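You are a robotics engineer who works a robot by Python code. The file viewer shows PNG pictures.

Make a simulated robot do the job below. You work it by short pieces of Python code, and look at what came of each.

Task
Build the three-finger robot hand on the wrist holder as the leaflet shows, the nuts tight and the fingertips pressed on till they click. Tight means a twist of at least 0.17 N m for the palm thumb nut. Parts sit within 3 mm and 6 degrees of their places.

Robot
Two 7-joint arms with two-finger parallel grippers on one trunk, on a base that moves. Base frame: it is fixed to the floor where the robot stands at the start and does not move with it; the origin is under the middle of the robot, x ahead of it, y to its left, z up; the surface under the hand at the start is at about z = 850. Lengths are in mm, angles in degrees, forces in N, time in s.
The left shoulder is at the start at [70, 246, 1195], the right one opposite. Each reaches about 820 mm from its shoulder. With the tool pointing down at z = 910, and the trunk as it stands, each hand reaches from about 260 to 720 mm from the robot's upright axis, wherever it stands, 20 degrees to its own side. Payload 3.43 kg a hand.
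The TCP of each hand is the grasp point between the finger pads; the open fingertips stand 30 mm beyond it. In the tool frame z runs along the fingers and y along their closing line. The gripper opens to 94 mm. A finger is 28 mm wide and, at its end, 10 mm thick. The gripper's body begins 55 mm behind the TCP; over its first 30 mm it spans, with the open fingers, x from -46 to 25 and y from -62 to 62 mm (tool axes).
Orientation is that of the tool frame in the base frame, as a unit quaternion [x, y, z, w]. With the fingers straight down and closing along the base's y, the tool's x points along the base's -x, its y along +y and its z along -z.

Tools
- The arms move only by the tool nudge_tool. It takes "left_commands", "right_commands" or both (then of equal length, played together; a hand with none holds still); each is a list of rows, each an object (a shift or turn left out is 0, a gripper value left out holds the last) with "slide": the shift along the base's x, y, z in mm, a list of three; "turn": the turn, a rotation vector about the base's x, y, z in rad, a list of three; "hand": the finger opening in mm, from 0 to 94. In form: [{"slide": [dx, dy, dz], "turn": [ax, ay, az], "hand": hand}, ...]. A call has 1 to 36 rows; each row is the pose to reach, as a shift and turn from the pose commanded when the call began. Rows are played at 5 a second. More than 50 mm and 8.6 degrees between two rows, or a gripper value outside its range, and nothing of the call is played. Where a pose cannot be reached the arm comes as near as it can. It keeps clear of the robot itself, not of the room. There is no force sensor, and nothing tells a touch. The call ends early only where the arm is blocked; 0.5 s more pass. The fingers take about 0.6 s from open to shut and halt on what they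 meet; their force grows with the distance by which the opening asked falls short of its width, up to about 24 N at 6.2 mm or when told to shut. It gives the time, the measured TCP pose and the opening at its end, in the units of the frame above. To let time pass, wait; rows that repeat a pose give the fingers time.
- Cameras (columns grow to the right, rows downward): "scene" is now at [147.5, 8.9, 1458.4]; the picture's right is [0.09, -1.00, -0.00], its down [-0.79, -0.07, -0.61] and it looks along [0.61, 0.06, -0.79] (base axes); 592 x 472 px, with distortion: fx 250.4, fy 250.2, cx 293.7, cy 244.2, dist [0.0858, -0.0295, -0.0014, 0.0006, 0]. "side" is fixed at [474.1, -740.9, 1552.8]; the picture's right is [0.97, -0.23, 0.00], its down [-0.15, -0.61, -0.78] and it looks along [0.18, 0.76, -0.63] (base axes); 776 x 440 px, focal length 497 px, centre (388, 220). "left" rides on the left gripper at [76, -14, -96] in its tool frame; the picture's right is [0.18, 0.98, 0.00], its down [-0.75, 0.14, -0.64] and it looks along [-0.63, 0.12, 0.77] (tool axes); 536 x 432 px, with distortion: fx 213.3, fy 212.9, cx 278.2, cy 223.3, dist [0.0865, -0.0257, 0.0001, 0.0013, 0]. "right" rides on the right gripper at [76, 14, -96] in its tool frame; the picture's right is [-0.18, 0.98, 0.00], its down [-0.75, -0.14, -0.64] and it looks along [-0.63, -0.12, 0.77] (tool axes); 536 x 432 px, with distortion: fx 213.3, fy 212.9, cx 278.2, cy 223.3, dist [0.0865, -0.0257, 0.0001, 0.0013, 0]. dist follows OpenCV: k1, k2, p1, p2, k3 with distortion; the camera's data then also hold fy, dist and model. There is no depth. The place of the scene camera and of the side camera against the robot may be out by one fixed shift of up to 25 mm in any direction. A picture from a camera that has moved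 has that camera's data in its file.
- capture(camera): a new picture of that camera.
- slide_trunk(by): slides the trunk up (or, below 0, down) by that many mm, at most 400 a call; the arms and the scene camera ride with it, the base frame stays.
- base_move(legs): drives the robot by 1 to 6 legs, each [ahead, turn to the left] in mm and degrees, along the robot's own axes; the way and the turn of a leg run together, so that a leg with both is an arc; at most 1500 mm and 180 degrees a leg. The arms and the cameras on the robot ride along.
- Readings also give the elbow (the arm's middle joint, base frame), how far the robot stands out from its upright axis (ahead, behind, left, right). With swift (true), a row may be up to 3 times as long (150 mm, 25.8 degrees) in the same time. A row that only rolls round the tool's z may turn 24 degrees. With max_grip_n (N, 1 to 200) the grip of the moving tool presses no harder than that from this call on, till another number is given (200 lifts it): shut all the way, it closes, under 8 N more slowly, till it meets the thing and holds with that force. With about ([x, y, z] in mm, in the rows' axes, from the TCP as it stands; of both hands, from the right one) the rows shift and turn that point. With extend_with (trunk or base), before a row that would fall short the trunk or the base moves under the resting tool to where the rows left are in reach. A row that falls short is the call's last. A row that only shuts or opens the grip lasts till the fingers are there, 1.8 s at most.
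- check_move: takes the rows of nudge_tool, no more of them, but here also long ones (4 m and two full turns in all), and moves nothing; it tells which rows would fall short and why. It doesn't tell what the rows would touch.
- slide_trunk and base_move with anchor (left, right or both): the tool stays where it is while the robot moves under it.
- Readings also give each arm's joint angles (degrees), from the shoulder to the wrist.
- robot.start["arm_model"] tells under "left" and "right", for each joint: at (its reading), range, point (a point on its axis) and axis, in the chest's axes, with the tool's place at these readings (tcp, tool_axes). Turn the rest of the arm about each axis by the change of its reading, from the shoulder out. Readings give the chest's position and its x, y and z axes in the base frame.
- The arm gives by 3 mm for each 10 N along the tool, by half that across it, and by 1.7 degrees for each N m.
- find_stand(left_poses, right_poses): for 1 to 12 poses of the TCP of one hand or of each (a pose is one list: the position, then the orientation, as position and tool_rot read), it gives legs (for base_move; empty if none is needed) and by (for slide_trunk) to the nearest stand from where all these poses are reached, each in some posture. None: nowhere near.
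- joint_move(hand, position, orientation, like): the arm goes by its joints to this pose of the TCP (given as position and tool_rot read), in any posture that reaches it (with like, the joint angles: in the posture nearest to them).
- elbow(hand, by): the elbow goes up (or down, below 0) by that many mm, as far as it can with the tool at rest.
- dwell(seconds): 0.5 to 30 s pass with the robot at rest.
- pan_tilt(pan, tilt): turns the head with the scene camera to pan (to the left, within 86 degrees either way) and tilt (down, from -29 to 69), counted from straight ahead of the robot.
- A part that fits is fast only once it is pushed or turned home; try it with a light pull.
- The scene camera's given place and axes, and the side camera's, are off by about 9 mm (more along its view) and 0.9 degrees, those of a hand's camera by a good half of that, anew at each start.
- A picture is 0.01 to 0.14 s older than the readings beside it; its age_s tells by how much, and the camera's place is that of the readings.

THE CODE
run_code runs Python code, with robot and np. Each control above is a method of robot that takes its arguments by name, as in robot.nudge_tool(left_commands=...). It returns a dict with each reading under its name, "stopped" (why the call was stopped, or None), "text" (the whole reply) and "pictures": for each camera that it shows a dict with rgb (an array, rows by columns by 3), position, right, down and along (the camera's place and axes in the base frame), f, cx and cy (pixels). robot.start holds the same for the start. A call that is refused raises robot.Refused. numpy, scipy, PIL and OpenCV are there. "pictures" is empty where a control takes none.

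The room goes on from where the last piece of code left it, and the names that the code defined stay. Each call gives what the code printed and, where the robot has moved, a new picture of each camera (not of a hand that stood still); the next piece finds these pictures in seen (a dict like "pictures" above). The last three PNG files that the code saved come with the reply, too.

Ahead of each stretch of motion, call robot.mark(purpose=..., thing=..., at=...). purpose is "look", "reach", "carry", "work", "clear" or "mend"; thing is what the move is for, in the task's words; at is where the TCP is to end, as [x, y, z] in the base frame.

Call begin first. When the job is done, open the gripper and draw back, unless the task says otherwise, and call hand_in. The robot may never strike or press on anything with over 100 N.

Request:
begin()

```text
The code runs in /workdir/runs/start0.
time_s: 0.0
left_position: [564.2, 163.6, 1207.0]
left_tool_rot: [0.0, 1.0, 0.0, 0.0]
left_finger_gap: 93.7
left_joint angles: [149.1, 4.6, 19.9, 72.5, 14.6, -95.3, 46.5]
left_elbow: [244.5, 260.1, 1429.3]
right_position: [392.4, -160.1, 1219.2]
right_tool_rot: [0.0, 1.0, 0.001, 0.0]
right_finger_gap: 93.9
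right_joint angles: [148.4, 45.0, 62.4, 112.6, 95.2, 112.4, -158.4]
right_elbow: [197.6, -431.5, 1379.1]
trunk travel left (down, up): [-775.0, 65.0]
robot x, y, heading: [0.9, 0.7, 0.0]
stands out: [624.0, 272.0, 324.0, 507.0]
chest position: [0.6, -0.0, 1195.6]
chest axes: [[1.0, 0.0, -0.0001], [0.0, 1.0, 0.0], [0.0001, 0.0, 1.0]]
head pan, tilt: [5.3, 52.5]
at 0 s; pictures: scene, right, left, side
```

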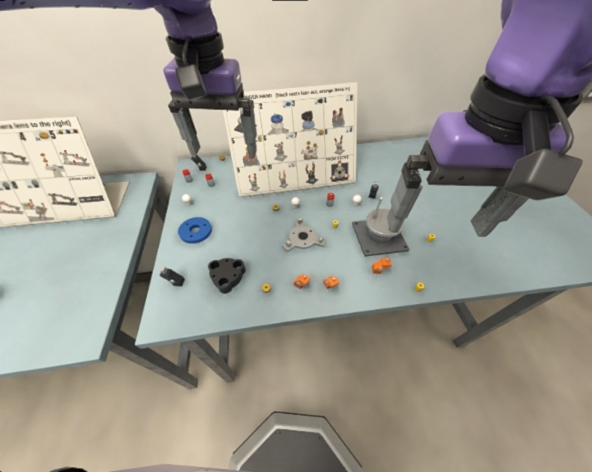

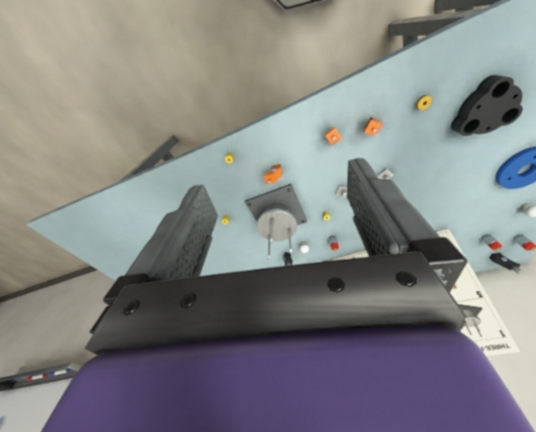

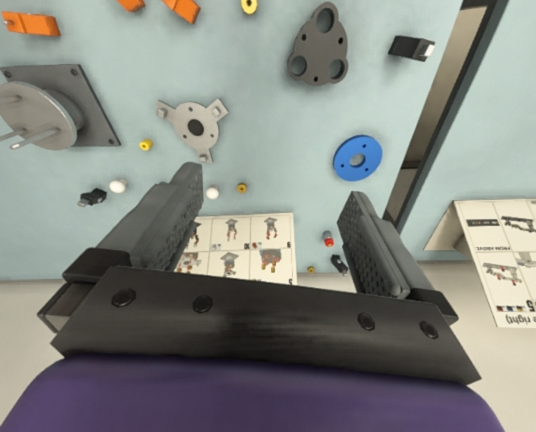

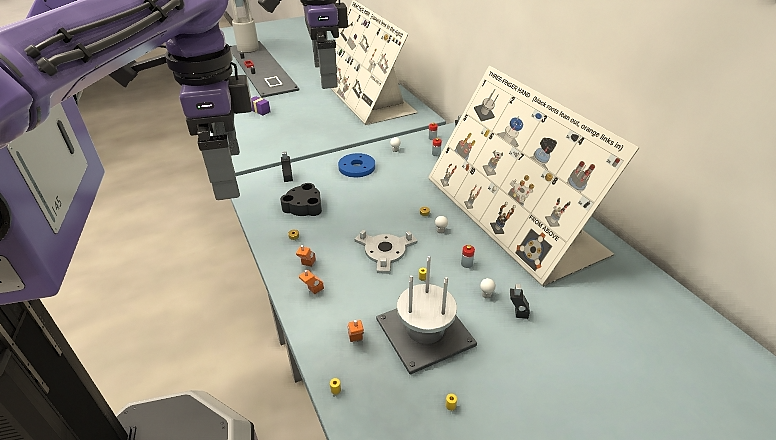

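```python
from PIL import Image
import cv2
print(robot.start.keys())
P=robot.start['pictures']
for k,v in P.items():
    print(k,{a:b for a,b in v.items() if a!='rgb'}, v['rgb'].shape)
def crop(pic,box,s,name):
    im=Image.fromarray(pic['rgb'] if isinstance(pic,dict) else pic).crop(box)
    im=im.resize((int(im.width*s),int(im.height*s)),Image.BICUBIC); im.save(name)
crop(P['side'],(420,55,650,295),5,'a.png')
crop(P['scene'],(210,70,370,205),7,'b.png')
crop(P['side'],(260,110,560,420),4,'c.png')
print(robot.start['arm_model'])
print(robot.start['text'])
```

```text
dict_keys(['stopped', 'text', 'time_s', 'left_position', 'left_tool_rot', 'left_finger_gap', 'left_joint angles', 'left_elbow', 'right_position', 'right_tool_rot', 'right_finger_gap', 'right_joint angles', 'right_elbow', 'trunk travel left (down, up)', 'robot x, y, heading', 'stands out', 'chest position', 'chest axes', 'head pan, tilt', 'pictures', 'arm_model'])
scene {'position': array([ 147.5,    8.9, 1458.4]), 'right': array([ 9.190e-02, -9.958e-01, -1.000e-04]), 'down': array([-0.7897, -0.0729, -0.6092]), 'along': array([ 0.6066,  0.056 , -0.793 ]), 'f': 250.4, 'cx': 293.7, 'cy': 244.2, 'fy': 250.2, 'dist': array([ 0.0858, -0.0295, -0.0014,  0.0006,  0.    ]), 'model': 'radial', 'age_s': 0.094} (472, 592, 3)
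right {'position': array([ 316.3, -145.5, 1316.9]), 'right': array([0.1848, 0.9828, 0.0011]), 'down': array([ 0.7548, -0.1426,  0.6403]), 'along': array([ 0.6294, -0.1174, -0.7681]), 'f': 213.3, 'cx': 278.2, 'cy': 223.3, 'fy': 212.9, 'dist': array([ 0.0865, -0.0257,  0.0001,  0.0013,  0.    ]), 'model': 'radial', 'age_s': 0.092} (432, 536, 3)
left {'position': array([ 487.3,  151.6, 1302.6]), 'right': array([-1.843e-01,  9.828e-01, -4.000e-04]), 'down': array([0.754 , 0.1416, 0.6413]), 'along': array([ 0.6304,  0.1179, -0.7672]), 'f': 213.3, 'cx': 278.2, 'cy': 223.3, 'fy': 212.9, 'dist': array([ 0.0865, -0.0257,  0.0001,  0.0013,  0.    ]), 'model': 'radial', 'age_s': 0.085} (432, 536, 3)
side {'position': array([ 474.1, -740.9, 1552.8]), 'right': array([ 0.9725, -0.233 ,  0.    ]), 'down': array([-0.1462, -0.6102, -0.7786]), 'along': array([ 0.1814,  0.7572, -0.6275]), 'f': 496.6, 'cx': 388.0, 'cy': 220.0, 'age_s': 0.071} (440, 776, 3)
{'left': {'at': [149.08, 4.65, 19.93, 72.46, 14.61, -95.35, 46.49], 'range': [[-66.0, 170.0], [-23.0, 147.0], [-147.0, 147.0], [2.0, 144.0], [-164.0, 164.0], [-164.0, 164.0], [-172.0, 172.0]], 'point': [[69.8, 177.1, 0.1], [69.8, 246.3, 0.1], [114.3, 253.4, 74.3], [242.4, 259.7, 234.0], [349.9, 233.0, 243.1], [563.0, 164.9, 202.1], [563.0, 164.9, 147.1]], 'axis': [[0.0, -1.0, 0.0], [-0.858, 0.0, 0.5137], [-0.512, -0.0811, -0.8551], [0.2533, 0.937, -0.2405], [-0.937, 0.2995, 0.1801], [-0.6283, -0.5961, 0.5], [-0.0003, -0.0001, 1.0]], 'slides': [False, False, False, False, False, False, False], 'tcp': [563.0, 164.9, 12.1], 'tool_axes': [[-1.0, 0.0001, -0.0003], [0.0001, 1.0, 0.0001], [0.0003, 0.0001, -1.0]]}, 'right': {'at': [148.41, 44.97, 62.38, 112.63, 95.23, 112.41, -158.42], 'range': [[-66.0, 170.0], [-23.0, 147.0], [-147.0, 147.0], [2.0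, 144.0], [-164.0, 164.0], [-164.0, 164.0], [-172.0, 172.0]], 'point': [[69.8, -177.0, 0.1], [69.8, -246.2, 0.1], [102.0, -307.6, 52.4], [198.6, -432.2, 183.2], [273.1, -353.4, 206.9], [392.4, -159.9, 215.2], [392.4, -159.9, 160.2]], 'axis': [[0.0, -1.0, 0.0], [0.8519, 0.0, -0.5237], [0.3706, -0.7067, 0.6028], [-0.5833, 0.328, 0.7431], [0.5246, 0.8506, 0.0363], [-0.3184, 0.8057, -0.4994], [-0.0003, 0.0008, -1.0]], 'slides': [False, False, False, False, False, False, False], 'tcp': [392.4, -159.8, 25.2], 'tool_axes': [[-1.0, 0.0002, 0.0003], [0.0002, 1.0, 0.0008], [-0.0003, 0.0008, -1.0]]}}
time_s: 0.0
left_position: [564.2, 163.6, 1207.0]
left_tool_rot: [0.0, 1.0, 0.0, 0.0]
left_finger_gap: 93.7
left_joint angles: [149.1, 4.6, 19.9, 72.5, 14.6, -95.3, 46.5]
left_elbow: [244.5, 260.1, 1429.3]
right_position: [392.4, -160.1, 1219.2]
right_tool_rot: [0.0, 1.0, 0.001, 0.0]
right_finger_gap: 93.9
right_joint angles: [148.4, 45.0, 62.4, 112.6, 95.2, 112.4, -158.4]
right_elbow: [197.6, -431.5, 1379.1]
trunk travel left (down, up): [-775.0, 65.0]
robot x, y, heading: [0.9, 0.7, 0.0]
stands out: [624.0, 272.0, 324.0, 507.0]
chest position: [0.6, -0.0, 1195.6]
chest axes: [[1.0, 0.0, -0.0001], [0.0, 1.0, 0.0], [0.0001, 0.0, 1.0]]
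head pan, tilt: [5.3, 52.5]
at 0 s; pictures: a.png, b.png, c.png
```

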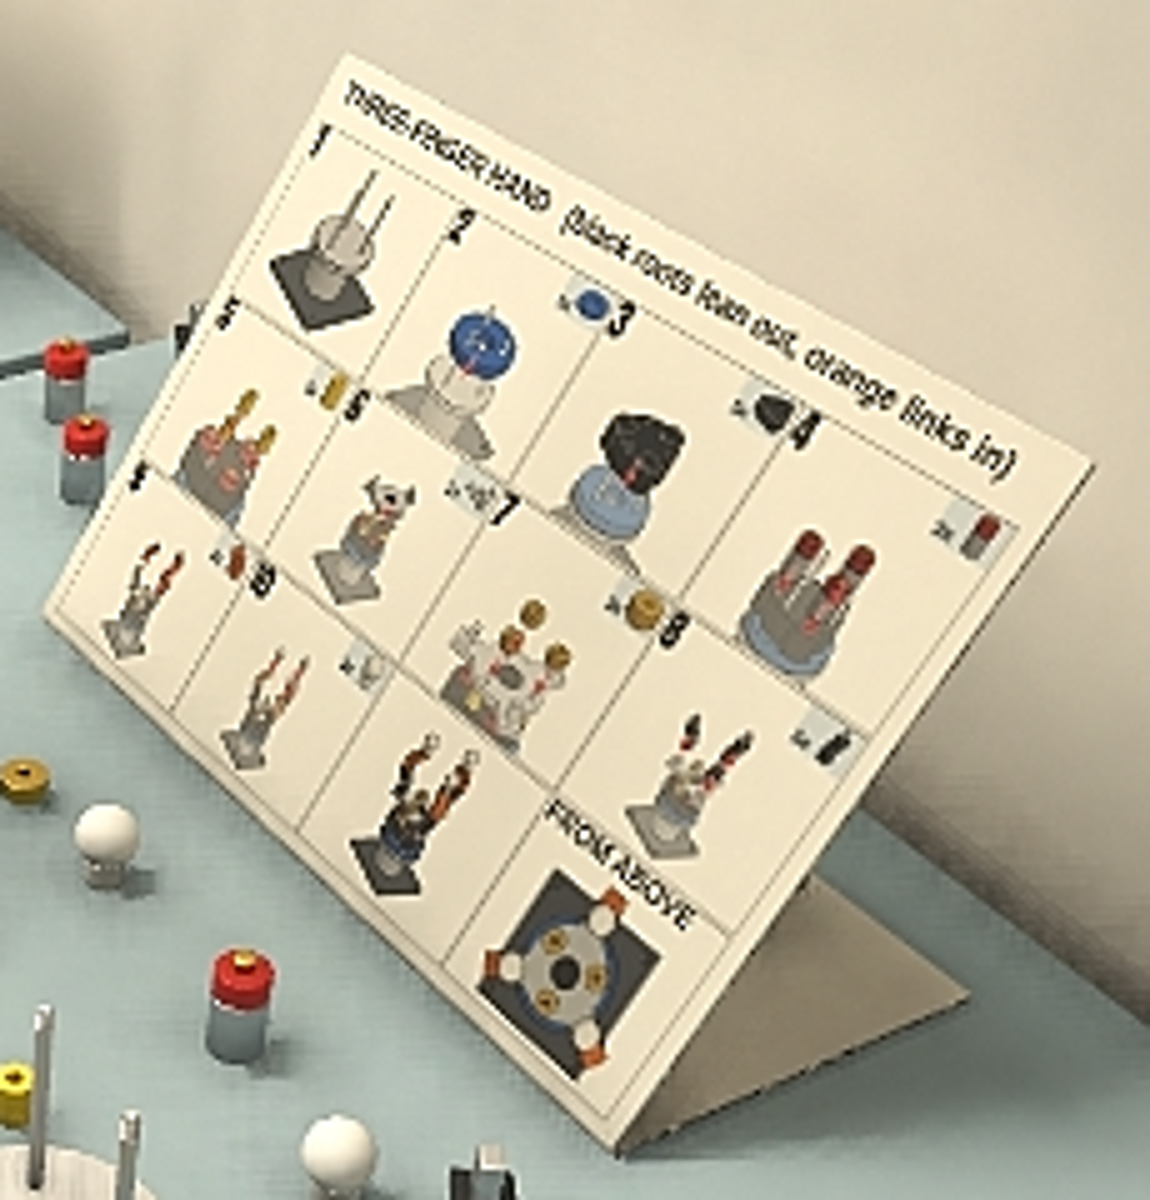

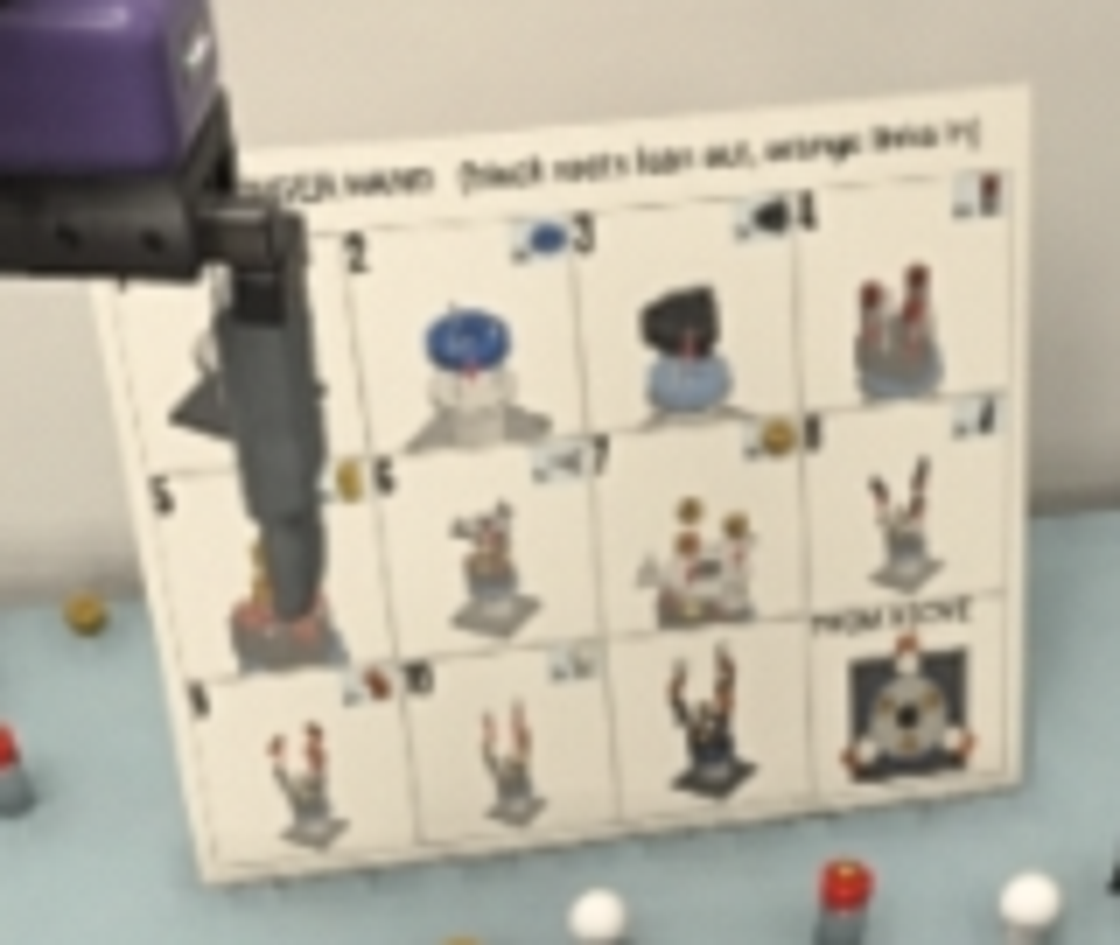

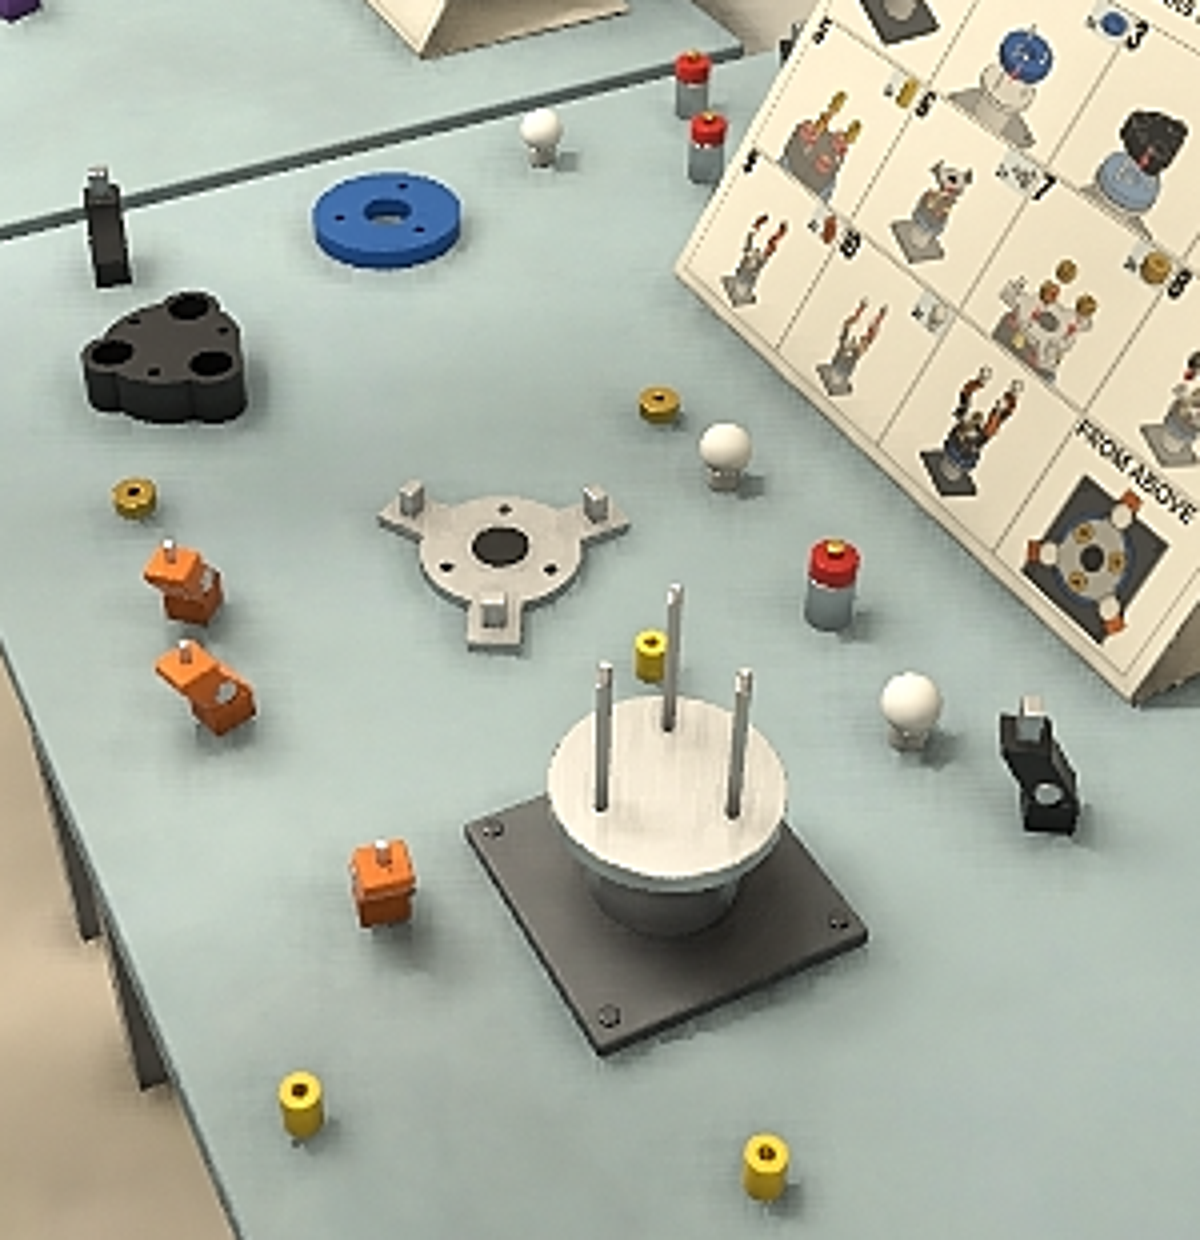

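```python
import time, pickle
from scipy.spatial.transform import Rotation as Rot
from scipy.optimize import least_squares
np.set_printoptions(precision=2,suppress=True,linewidth=160)
def camRt(p):
    R=np.array([p['right'],p['down'],p['along']],float).T
    U,_,Vt=np.linalg.svd(R); return U@Vt, np.array(p['position'],float)
def Kd(p):
    K=np.array([[p['f'],0,p['cx']],[0,p.get('fy',p['f']),p['cy']],[0,0,1.]]); return K,np.array(p.get('dist',np.zeros(5)),float)
def proj0(p,X):
    R,t=camRt(p); K,d=Kd(p)
    Xc=(np.atleast_2d(X)-t)@R
    uv,_=cv2.projectPoints(Xc.reshape(-1,1,3),np.zeros(3),np.zeros(3),K,d); return uv.reshape(-1,2)
def ray0(p,uv):
    R,t=camRt(p); K,d=Kd(p)
    n=cv2.undistortPointsIter(np.array(uv,float).reshape(-1,1,2),K,d,None,None,(3,50,1e-9)).reshape(-1,2)
    r=np.c_[n,np.ones(len(n))]@R.T; return t,r/np.linalg.norm(r,axis=1)[:,None]
def onz0(p,uv,z):
    t,r=ray0(p,uv); return t+r*((z-t[2])/r[:,2])[:,None]
S=P['scene'];D=P['side'];L=P['left'];Rr=P['right']
for n,a,b,c in [('blue',(195,230),(356.5,162.5),(357.5,157)),('palm',(303,236),(385,246.5),(196,127.5)),('nutF',(266.5,287),(293.7,233),(249,4)),('nutM',(275.5,207),(424.7,210),(242,187))]:
    print(n,onz0(S,a,858),onz0(D,b,858),onz0(L,c,858))
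crop(L,(0,0,536,300),3,'a.png')
crop(S,(130,130,460,350),4.5,'b.png')
crop(Rr,(200,50,536,300),4.5,'c.png')
```

```text
blue [[633.93 363.25 858.  ]] [[650.79 348.66 858.  ]] [[640.9  351.38 858.  ]]
palm [[641.36  25.56 858.  ]] [[648.29  13.09 858.  ]] [[643.63  18.38 858.  ]]
nutF [[456.68 110.3  858.  ]] [[466.5  101.45 858.  ]] [[462.02 104.27 858.  ]]
nutM [[760.12 127.69 858.  ]] [[765.07 113.4  858.  ]] [[758.09 114.91 858.  ]]
at 0 s; pictures: a.png, b.png, c.png
```

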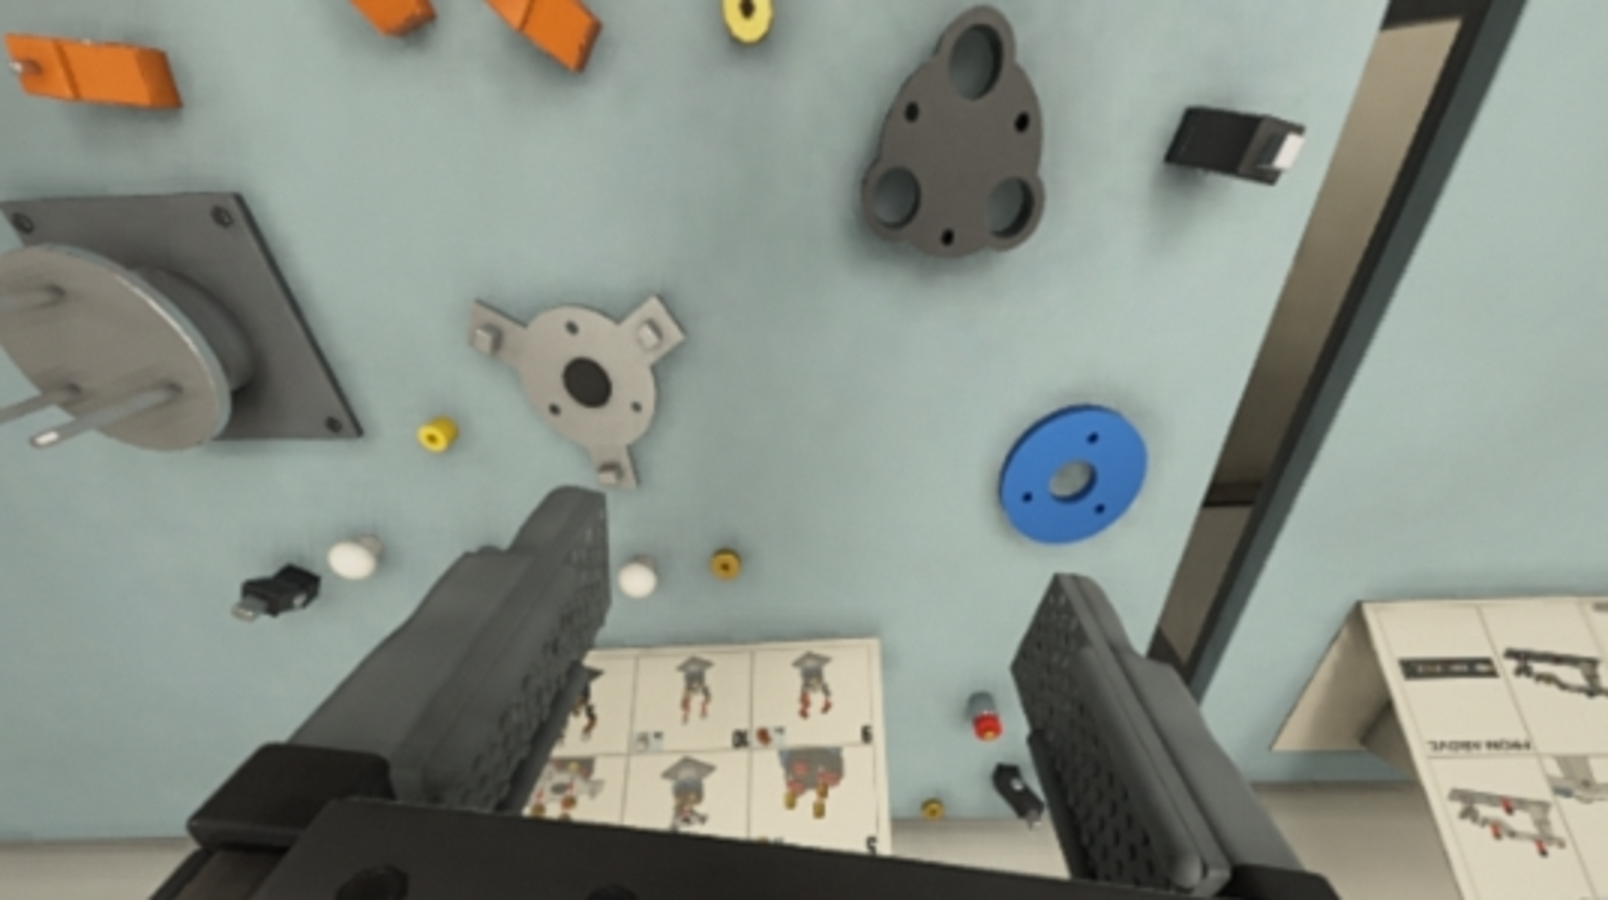

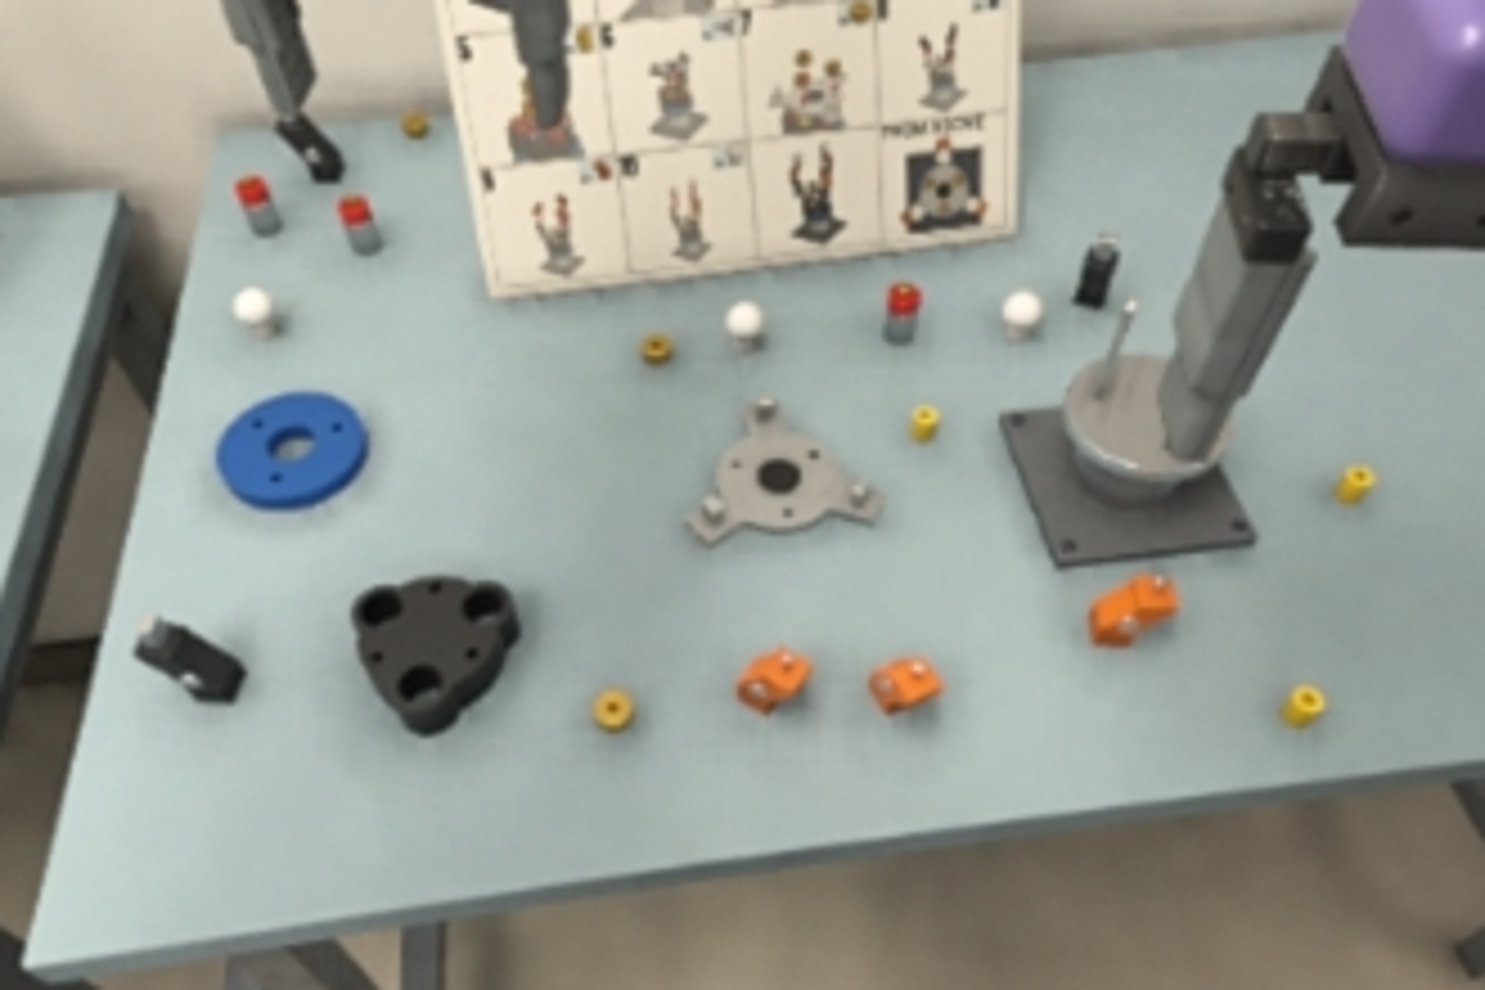

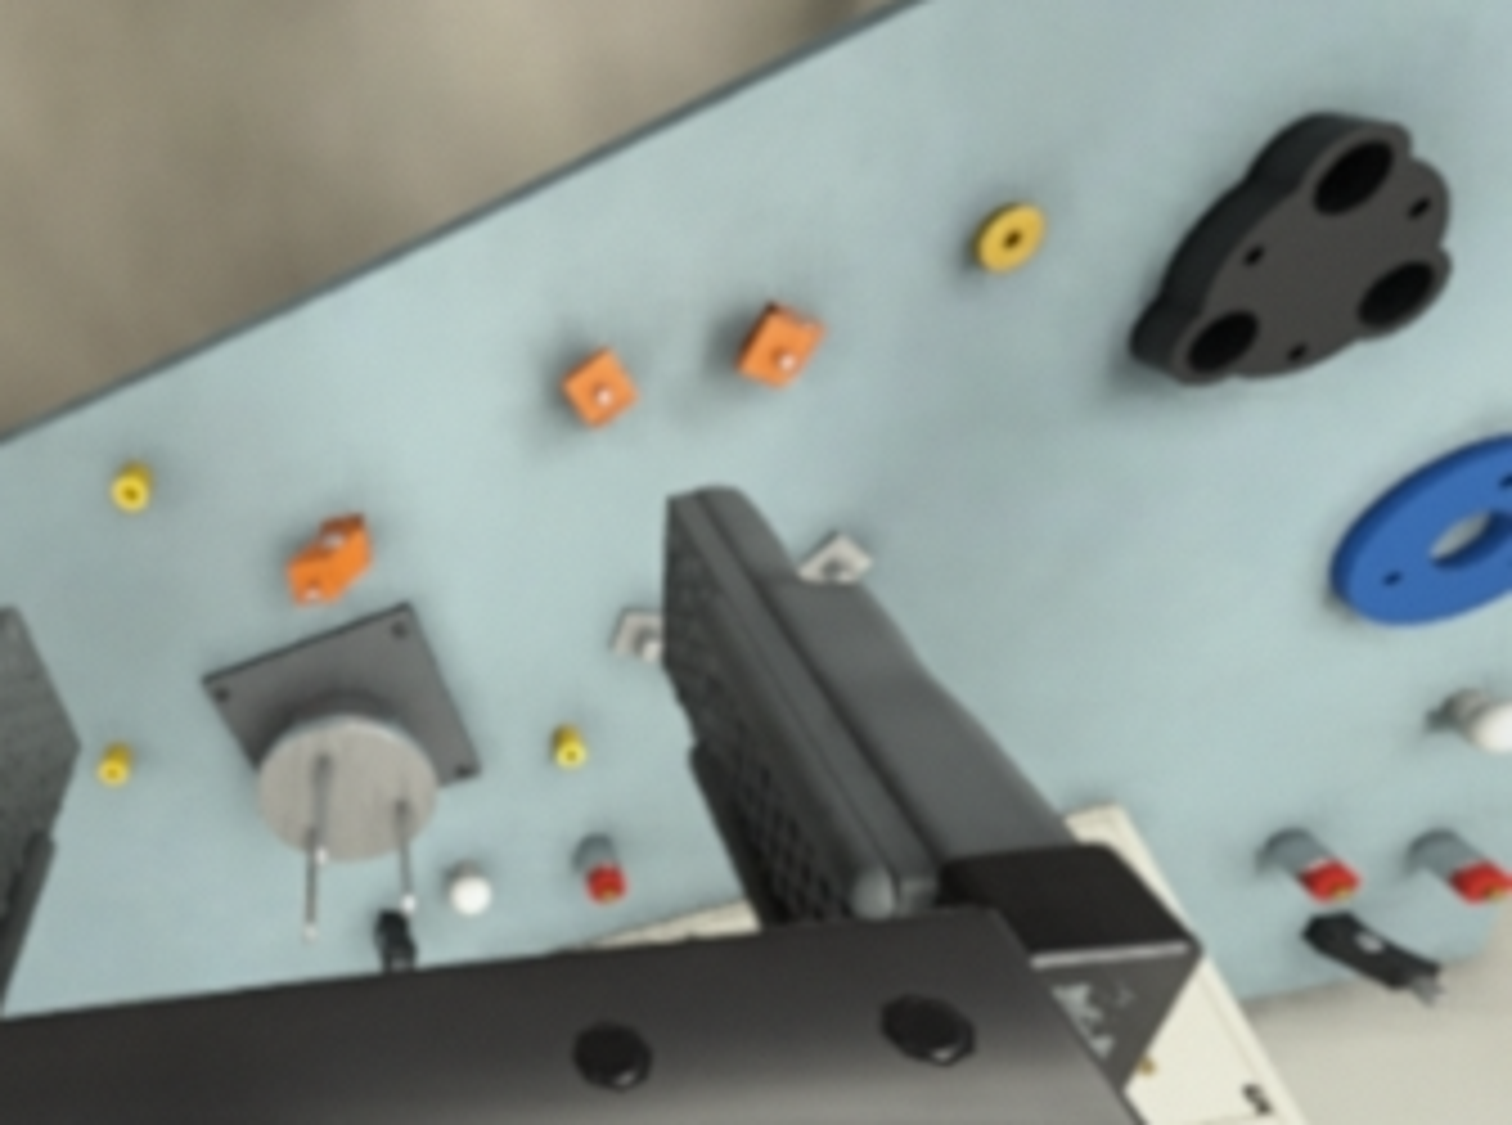

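```python
lib=r'''
import numpy as np, cv2, pickle
from PIL import Image, ImageDraw
from scipy.spatial.transform import Rotation as Rot
from scipy.optimize import least_squares
def rv(v): return Rot.from_rotvec(v).as_matrix()
def pose(v):
    """corrected camera pose of a view"""
    c=CAL[v['cam']]; R=v['R']@rv(c[:3]); t=v['t']+v['R']@c[3:]
    if 'adj' in v: R=rv(v['adj'][:3])@R; t=t+v['adj'][3:]
    return R,t
def pix(v,Xc):
    K,d=v['K'],v['d']; x=Xc[:,0]/Xc[:,2]; y=Xc[:,1]/Xc[:,2]; r2=x*x+y*y
    f=1+d[0]*r2+d[1]*r2*r2
    xd=x*f+2*d[2]*x*y+d[3]*(r2+2*x*x); yd=y*f+d[2]*(r2+2*y*y)+2*d[3]*x*y
    return np.c_[K[0,0]*xd+K[0,2],K[1,1]*yd+K[1,2]]
def proj(v,X):
    v=V[v] if isinstance(v,str) else v
    R,t=pose(v); return pix(v,(np.atleast_2d(np.array(X,float))-t)@R)
def ray(v,uv):
    v=V[v] if isinstance(v,str) else v
    R,t=pose(v)
    n=cv2.undistortPointsIter(np.array(uv,float).reshape(-1,1,2),v['K'],v['d'],None,None,(3,60,1e-10)).reshape(-1,2)
    r=np.c_[n,np.ones(len(n))]@R.T; return t,r/np.linalg.norm(r,axis=1)[:,None]
def onz(v,uv,z):
    t,r=ray(v,uv); return (t+r*((z-t[2])/r[:,2])[:,None]).squeeze()
def tri(obs):
    A=np.zeros((3,3));b=np.zeros(3)
    for v,uv in obs:
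        t,r=ray(v,uv); M=np.eye(3)-np.outer(r[0],r[0]); A+=M; b+=M@t
    X=np.linalg.solve(A,b)
    s=least_squares(lambda X:np.concatenate([proj(v,X)[0]-uv for v,uv in obs]),X)
    return s.x,s.fun
def unc(box,s,p): return (np.array(p,float)+0.5)/s-0.5+np.array(box[:2])
def addview(name,cam,p,st):
    R,t=camRt(p);K,d=Kd(p)
    v=dict(cam=cam,R=R,t=t,K=K,d=d,rgb=p['rgb'].copy(),name=name)
    if cam in('left','right'):
        v['tp']=np.array(st[cam+'_position'],float); v['tR']=Rot.from_quat(st[cam+'_tool_rot']).as_matrix(); v['gap']=st[cam+'_finger_gap']
    v['base']=np.array(st['robot x, y, heading'],float)
    V[name]=v; return v
'''
open('lib1.py','w').write(lib); exec(lib)
V={};CAL={k:np.zeros(6) for k in ['scene','side','left','right']}
for n,c in [('S0','scene'),('D0','side'),('L0','left'),('R0','right')]: addview(n,c,P[c],robot.start)
OBS={}
def ao(v,box,s,d):
    for k,p in d.items(): OBS[(v,k)]=unc(box,s,p)
ao('L0',(0,0),3,dict(b1=(1092.5,438),b2=(1027,497),b3=(1100,509),k1=(911,111),k2=(1022,121),k3=(947,237),p1=(572,327),p2=(554,409),p3=(636,406),pc=(587,382),nM=(725,566),nF=(747,7),nR=(933,810),s1=(432,438),h1=(222,216),h2=(334,425),h3=(22,221),w3=(352,560),w2=(637,579),r1=(45,438)))
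ao('S0',(130,130),4.5,dict(b3=(258,424),b2=(337,427),b1=(276,477),k3=(435,586),k2=(377,656),k1=(472,654),p3=(736,464),p2=(814,454),p1=(787,512),pc=(779,476),nM=(656,345),nF=(612,707),nR=(414,122),s1=(925,415),s2=(1359,475),s3=(1306,697),h2=(1018,419),h1=(1068,545),h3=(1239,525),w1=(253,305),w2=(744,320),w3=(1022,309),r1=(1130,304),m1=(252,183),m2=(354,203),m3=(903,290),o1=(787,657),o2=(921,665),o3=(1159,580)))
ao('D0',(260,110),4,dict(b1=(339,217),b3=(403,186),b2=(419,229),k1=(153,371),k3=(222,330),k2=(135,318),p3=(505,509),p1=(446,567),p2=(550,569),pc=(500,546),nM=(659,398),nF=(134,492),s1=(652,641),s2=(766,1153),s3=(300,1090),h1=(492,829),h3=(609,1016),h4=(838,921),w1=(541,129),w2=(725,447),w3=(911,702),r1=(675,588),r2=(605,667),r3=(744,674),rb1=(668,730),rb2=(601,808),rb3=(733,816),m1=(694,55),m2=(709,117),m3=(836,545),o1=(168,544),o2=(185,645),o3=(381,846)))
ao('R0',(200,50),4.5,dict(k1=(1254,256),k2=(1420,207),k3=(1298,353),b2=(1391,578),b1=(1507,482),nF=(1012,239),s1=(570,752),s2=(113,770),s3=(130,493),h1=(399,629),h3=(222,694),h2=(462,771),w3=(470,892),r2=(320,856),r3=(311,934),r1=(408,903),o1=(787,360),o2=(604,397),o3=(313,595)))
lib2=r'''
def bundle(keys=None,verbose=True,adjs=(0.15,0.4)):
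    global PT
    obs={k:u for k,u in OBS.items() if keys is None or keys(k)}
    names=sorted({k[1] for k in obs}); names=[n for n in names if sum(k[1]==n for k in obs)>=2]
    obs={k:u for k,u in obs.items() if k[1] in names}
    X0=np.array([tri([(k[0],u) for k,u in obs.items() if k[1]==n])[0] for n in names])
    cams=list(CAL); views=sorted({k[0] for k in obs}); mv=[v for v in views if V[v]['cam']!='side']
    per={v:([names.index(k[1]) for k in obs if k[0]==v],np.array([u for k,u in obs.items() if k[0]==v])) for v in views}
    nc=6*len(cams); na=6*len(mv)
    def f(x):
        r=[]
        for i,c in enumerate(cams):
            CAL[c]=x[6*i:6*i+6].copy(); h=c in('left','right')
            r+= [CAL[c][:3]/np.radians(0.4 if h else 0.7),CAL[c][3:]/(3.5 if h else 10)]
        for i,v in enumerate(mv):
            a=x[nc+6*i:nc+6*i+6]; V[v]['adj']=a.copy(); r+=[a[:3]/np.radians(adjs[0]),a[3:]/adjs[1]]
        X=x[nc+na:].reshape(-1,3)
        for v in views: r.append((proj(v,X[per[v][0]])-per[v][1]).ravel()/0.3)
        return np.concatenate(r)
    x0=np.r_[np.concatenate([CAL[c] for c in cams]),np.zeros(na),X0.ravel()]
    s=least_squares(f,x0,x_scale='jac',loss='soft_l1',f_scale=2); f(s.x)
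    PT={n:X for n,X in zip(names,s.x[nc+na:].reshape(-1,3))}
    sd=np.sqrt(np.diag(np.linalg.inv(s.jac.T@s.jac)))
    if verbose:
        for i,c in enumerate(cams): print(c,np.degrees(CAL[c][:3]),CAL[c][3:],'sd',np.degrees(sd[6*i:6*i+3]),sd[6*i+3:6*i+6])
        E={k:proj(k[0],PT[k[1]])[0]-u for k,u in obs.items()}
        print('rms',np.sqrt(np.mean(np.square(list(E.values())))),'big',{k:e.round(1) for k,e in E.items() if np.abs(e).max()>0.8})
    return s
'''
open('lib2.py','w').write(lib2); exec(lib2)
bundle()
for n,X in PT.items(): print(n,X)
Z=850
print('table',onz('S0',[unc((130,130),4.5,p) for p in [(25,965),(218,124),(1480,760),(1340,30)]],Z))
print('leaflet',onz('S0',[unc((130,130),4.5,p) for p in [(492,297),(1017,233)]],Z), tri([('S0',unc((210,70),7,(1029,86))),('D0',unc((420,55),5,(1093,464)))]))
print('roots',onz('S0',[unc((130,130),4.5,p) for p in [(215,685),(325,168),(1092,295)]],Z))
```

```text
scene [0.15 0.3  1.04] [ 6.65  3.71 14.87] sd [0.33 0.3  0.3 ] [3.2  3.57 3.68]
side [ 0.66 -0.32  0.32] [-1.38 12.12  4.98] sd [0.28 0.27 0.29] [4.92 5.2  7.32]
left [ 0.35 -0.28 -0.22] [1.44 0.02 1.1 ] sd [0.32 0.29 0.27] [3.07 2.78 2.85]
right [-0.38  0.19 -0.21] [-0.65  1.84 -3.62] sd [0.31 0.27 0.27] [2.76 2.73 2.76]
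rms 0.17096200315937504 big {}
b1 [611.94 347.53 863.87]
b2 [658.6  321.17 863.43]
b3 [658.55 375.67 863.27]
h1 [ 593.81 -170.55  860.32]
h2 [ 702.36 -147.37  859.83]
h3 [ 617.18 -278.2   861.25]
k1 [478.81 185.13 879.49]
k2 [473.03 238.73 880.  ]
k3 [522.34 217.1  879.75]
m1 [877.55 440.5  897.61]
m2 [861.63 356.89 896.33]
m3 [791.34 -65.04 895.62]
nF [458.63 102.14 862.03]
nM [755.46 112.23 863.46]
nR [1004.04  350.75  871.69]
o1 [472.57   3.76 905.52]
o2 [472.94 -68.48 905.28]
o3 [ 539.53 -206.21  905.05]
p1 [610.61   8.48 857.03]
p2 [662.    -7.1  857.99]
p3 [649.91  45.4  857.38]
pc [640.48  15.52 858.72]
r1 [ 668.38 -181.78  996.96]
r2 [ 628.93 -218.31  997.32]
r3 [ 680.27 -234.27  997.55]
s1 [693.21 -82.19 869.25]
s2 [ 656.29 -356.31  869.4 ]
s3 [ 490.49 -287.73  868.85]
w1 [761.13 408.81 874.92]
w2 [773.11  48.   874.57]
w3 [ 797.09 -154.31  874.74]
table [[ 304.71  374.77  850.  ]
 [1017.41  533.54  850.  ]
 [ 468.95 -380.07  850.  ]
 [1227.77 -482.72  850.  ]]
leaflet [[ 813.37  248.42  850.  ]
 [ 916.89 -163.64  850.  ]] (array([1052.48, -124.22, 1113.76]), array([ 0.25,  0.78,  0.15, -0.48]))
roots [[ 464.37  339.88  850.  ]
 [ 963.54  422.96  850.  ]
 [ 844.9  -215.42  850.  ]]
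at 0 s; pictures: none, as the robot has not moved
```

```python
lib3=r'''
def show(v,box,s,name,pts=(),lines=(),gamma=1.0,grid=False):
    v=V[v] if isinstance(v,str) else v
    a=v['rgb']
    if gamma!=1: a=(255*(a/255.)**gamma).astype(np.uint8)
    box=[int(b) for b in box]
    im=Image.fromarray(a).crop(box); im=im.resize((int(im.width*s),int(im.height*s)),Image.BICUBIC)
    d=ImageDraw.Draw(im); T=lambda X:(proj(v,X)-np.array(box[:2])+0.5)*s-0.5
    for X in pts:
        for u in T(X): d.line([u[0]-4,u[1],u[0]+4,u[1]],fill=(255,0,255)); d.line([u[0],u[1]-4,u[0],u[1]+4],fill=(255,0,255))
    for i,Ln in enumerate(lines):
        d.line([tuple(u) for u in T(Ln)],fill=(0,255,0))
    if name: im.save(name)
    return im
def tile(ims,name,cols=None):
    cols=cols or len(ims); w=max(i.width for i in ims);h=max(i.height for i in ims)
    o=Image.new('RGB',(w*cols,h*((len(ims)+cols-1)//cols)))
    for k,i in enumerate(ims): o.paste(i,((k%cols)*w,(k//cols)*h))
    o.save(name)
def t2w(v,X):
    v=V[v] if isinstance(v,str) else v
    return np.array(X,float)@v['tR'].T+v['tp']
def w2t(v,X):
    v=V[v] if isinstance(v,str) else v
    return (np.array(X,float)-v['tp'])@v['tR']
def circ(c,r,n=48):
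    a=np.linspace(0,2*np.pi,n+1); return np.array(c,float)+np.c_[r*np.cos(a),r*np.sin(a),0*a]
'''
open('lib3.py','w').write(lib3); exec(lib3)
ims=[]
for v in ['L0','R0']:
    g=V[v]['gap']/2
    ln=[t2w(v,[[14,s*g,-30],[14,s*g,30],[-14,s*g,30],[-14,s*g,-30]]) for s in(1,-1)]+[t2w(v,[[14,s*g,30],[14,s*(g+10),30]]) for s in(1,-1)]+[t2w(v,[[25,-62,-55],[25,62,-55]])]
    ims.append(show(v,(40,140,490,390),3,None,lines=ln,gamma=0.6))
    print(v,w2t(v,V[v]['t']),V[v]['tR'].T@V[v]['R'])
tile(ims,'a.png',1)
show('D0',(0,60,280,440),2.5,'b.png',gamma=0.6)
def ony(v,uv,y):
    t,r=ray(v,uv); return (t+r*((y-t[1])/r[:,1])[:,None]).squeeze()
print(ony('D0',[(103,180),(75,290),(0,303),(60,300),(105,440)],-100))
```

```text
L0 [ 76.9 -12.  -95.6] [[ 0.18 -0.75 -0.63]
 [ 0.98  0.14  0.12]
 [ 0.   -0.64  0.77]]
R0 [ 76.1   14.8  -97.67] [[-0.18 -0.75 -0.63]
 [ 0.98 -0.14 -0.12]
 [ 0.   -0.64  0.77]]
[[ 221.16 -100.   1165.58]
 [ 116.32 -100.    976.07]
 [   9.65 -100.    974.2 ]
 [  88.73 -100.    960.37]
 [  20.25 -100.    559.16]]
at 0 s; pictures: a.png, b.png
```

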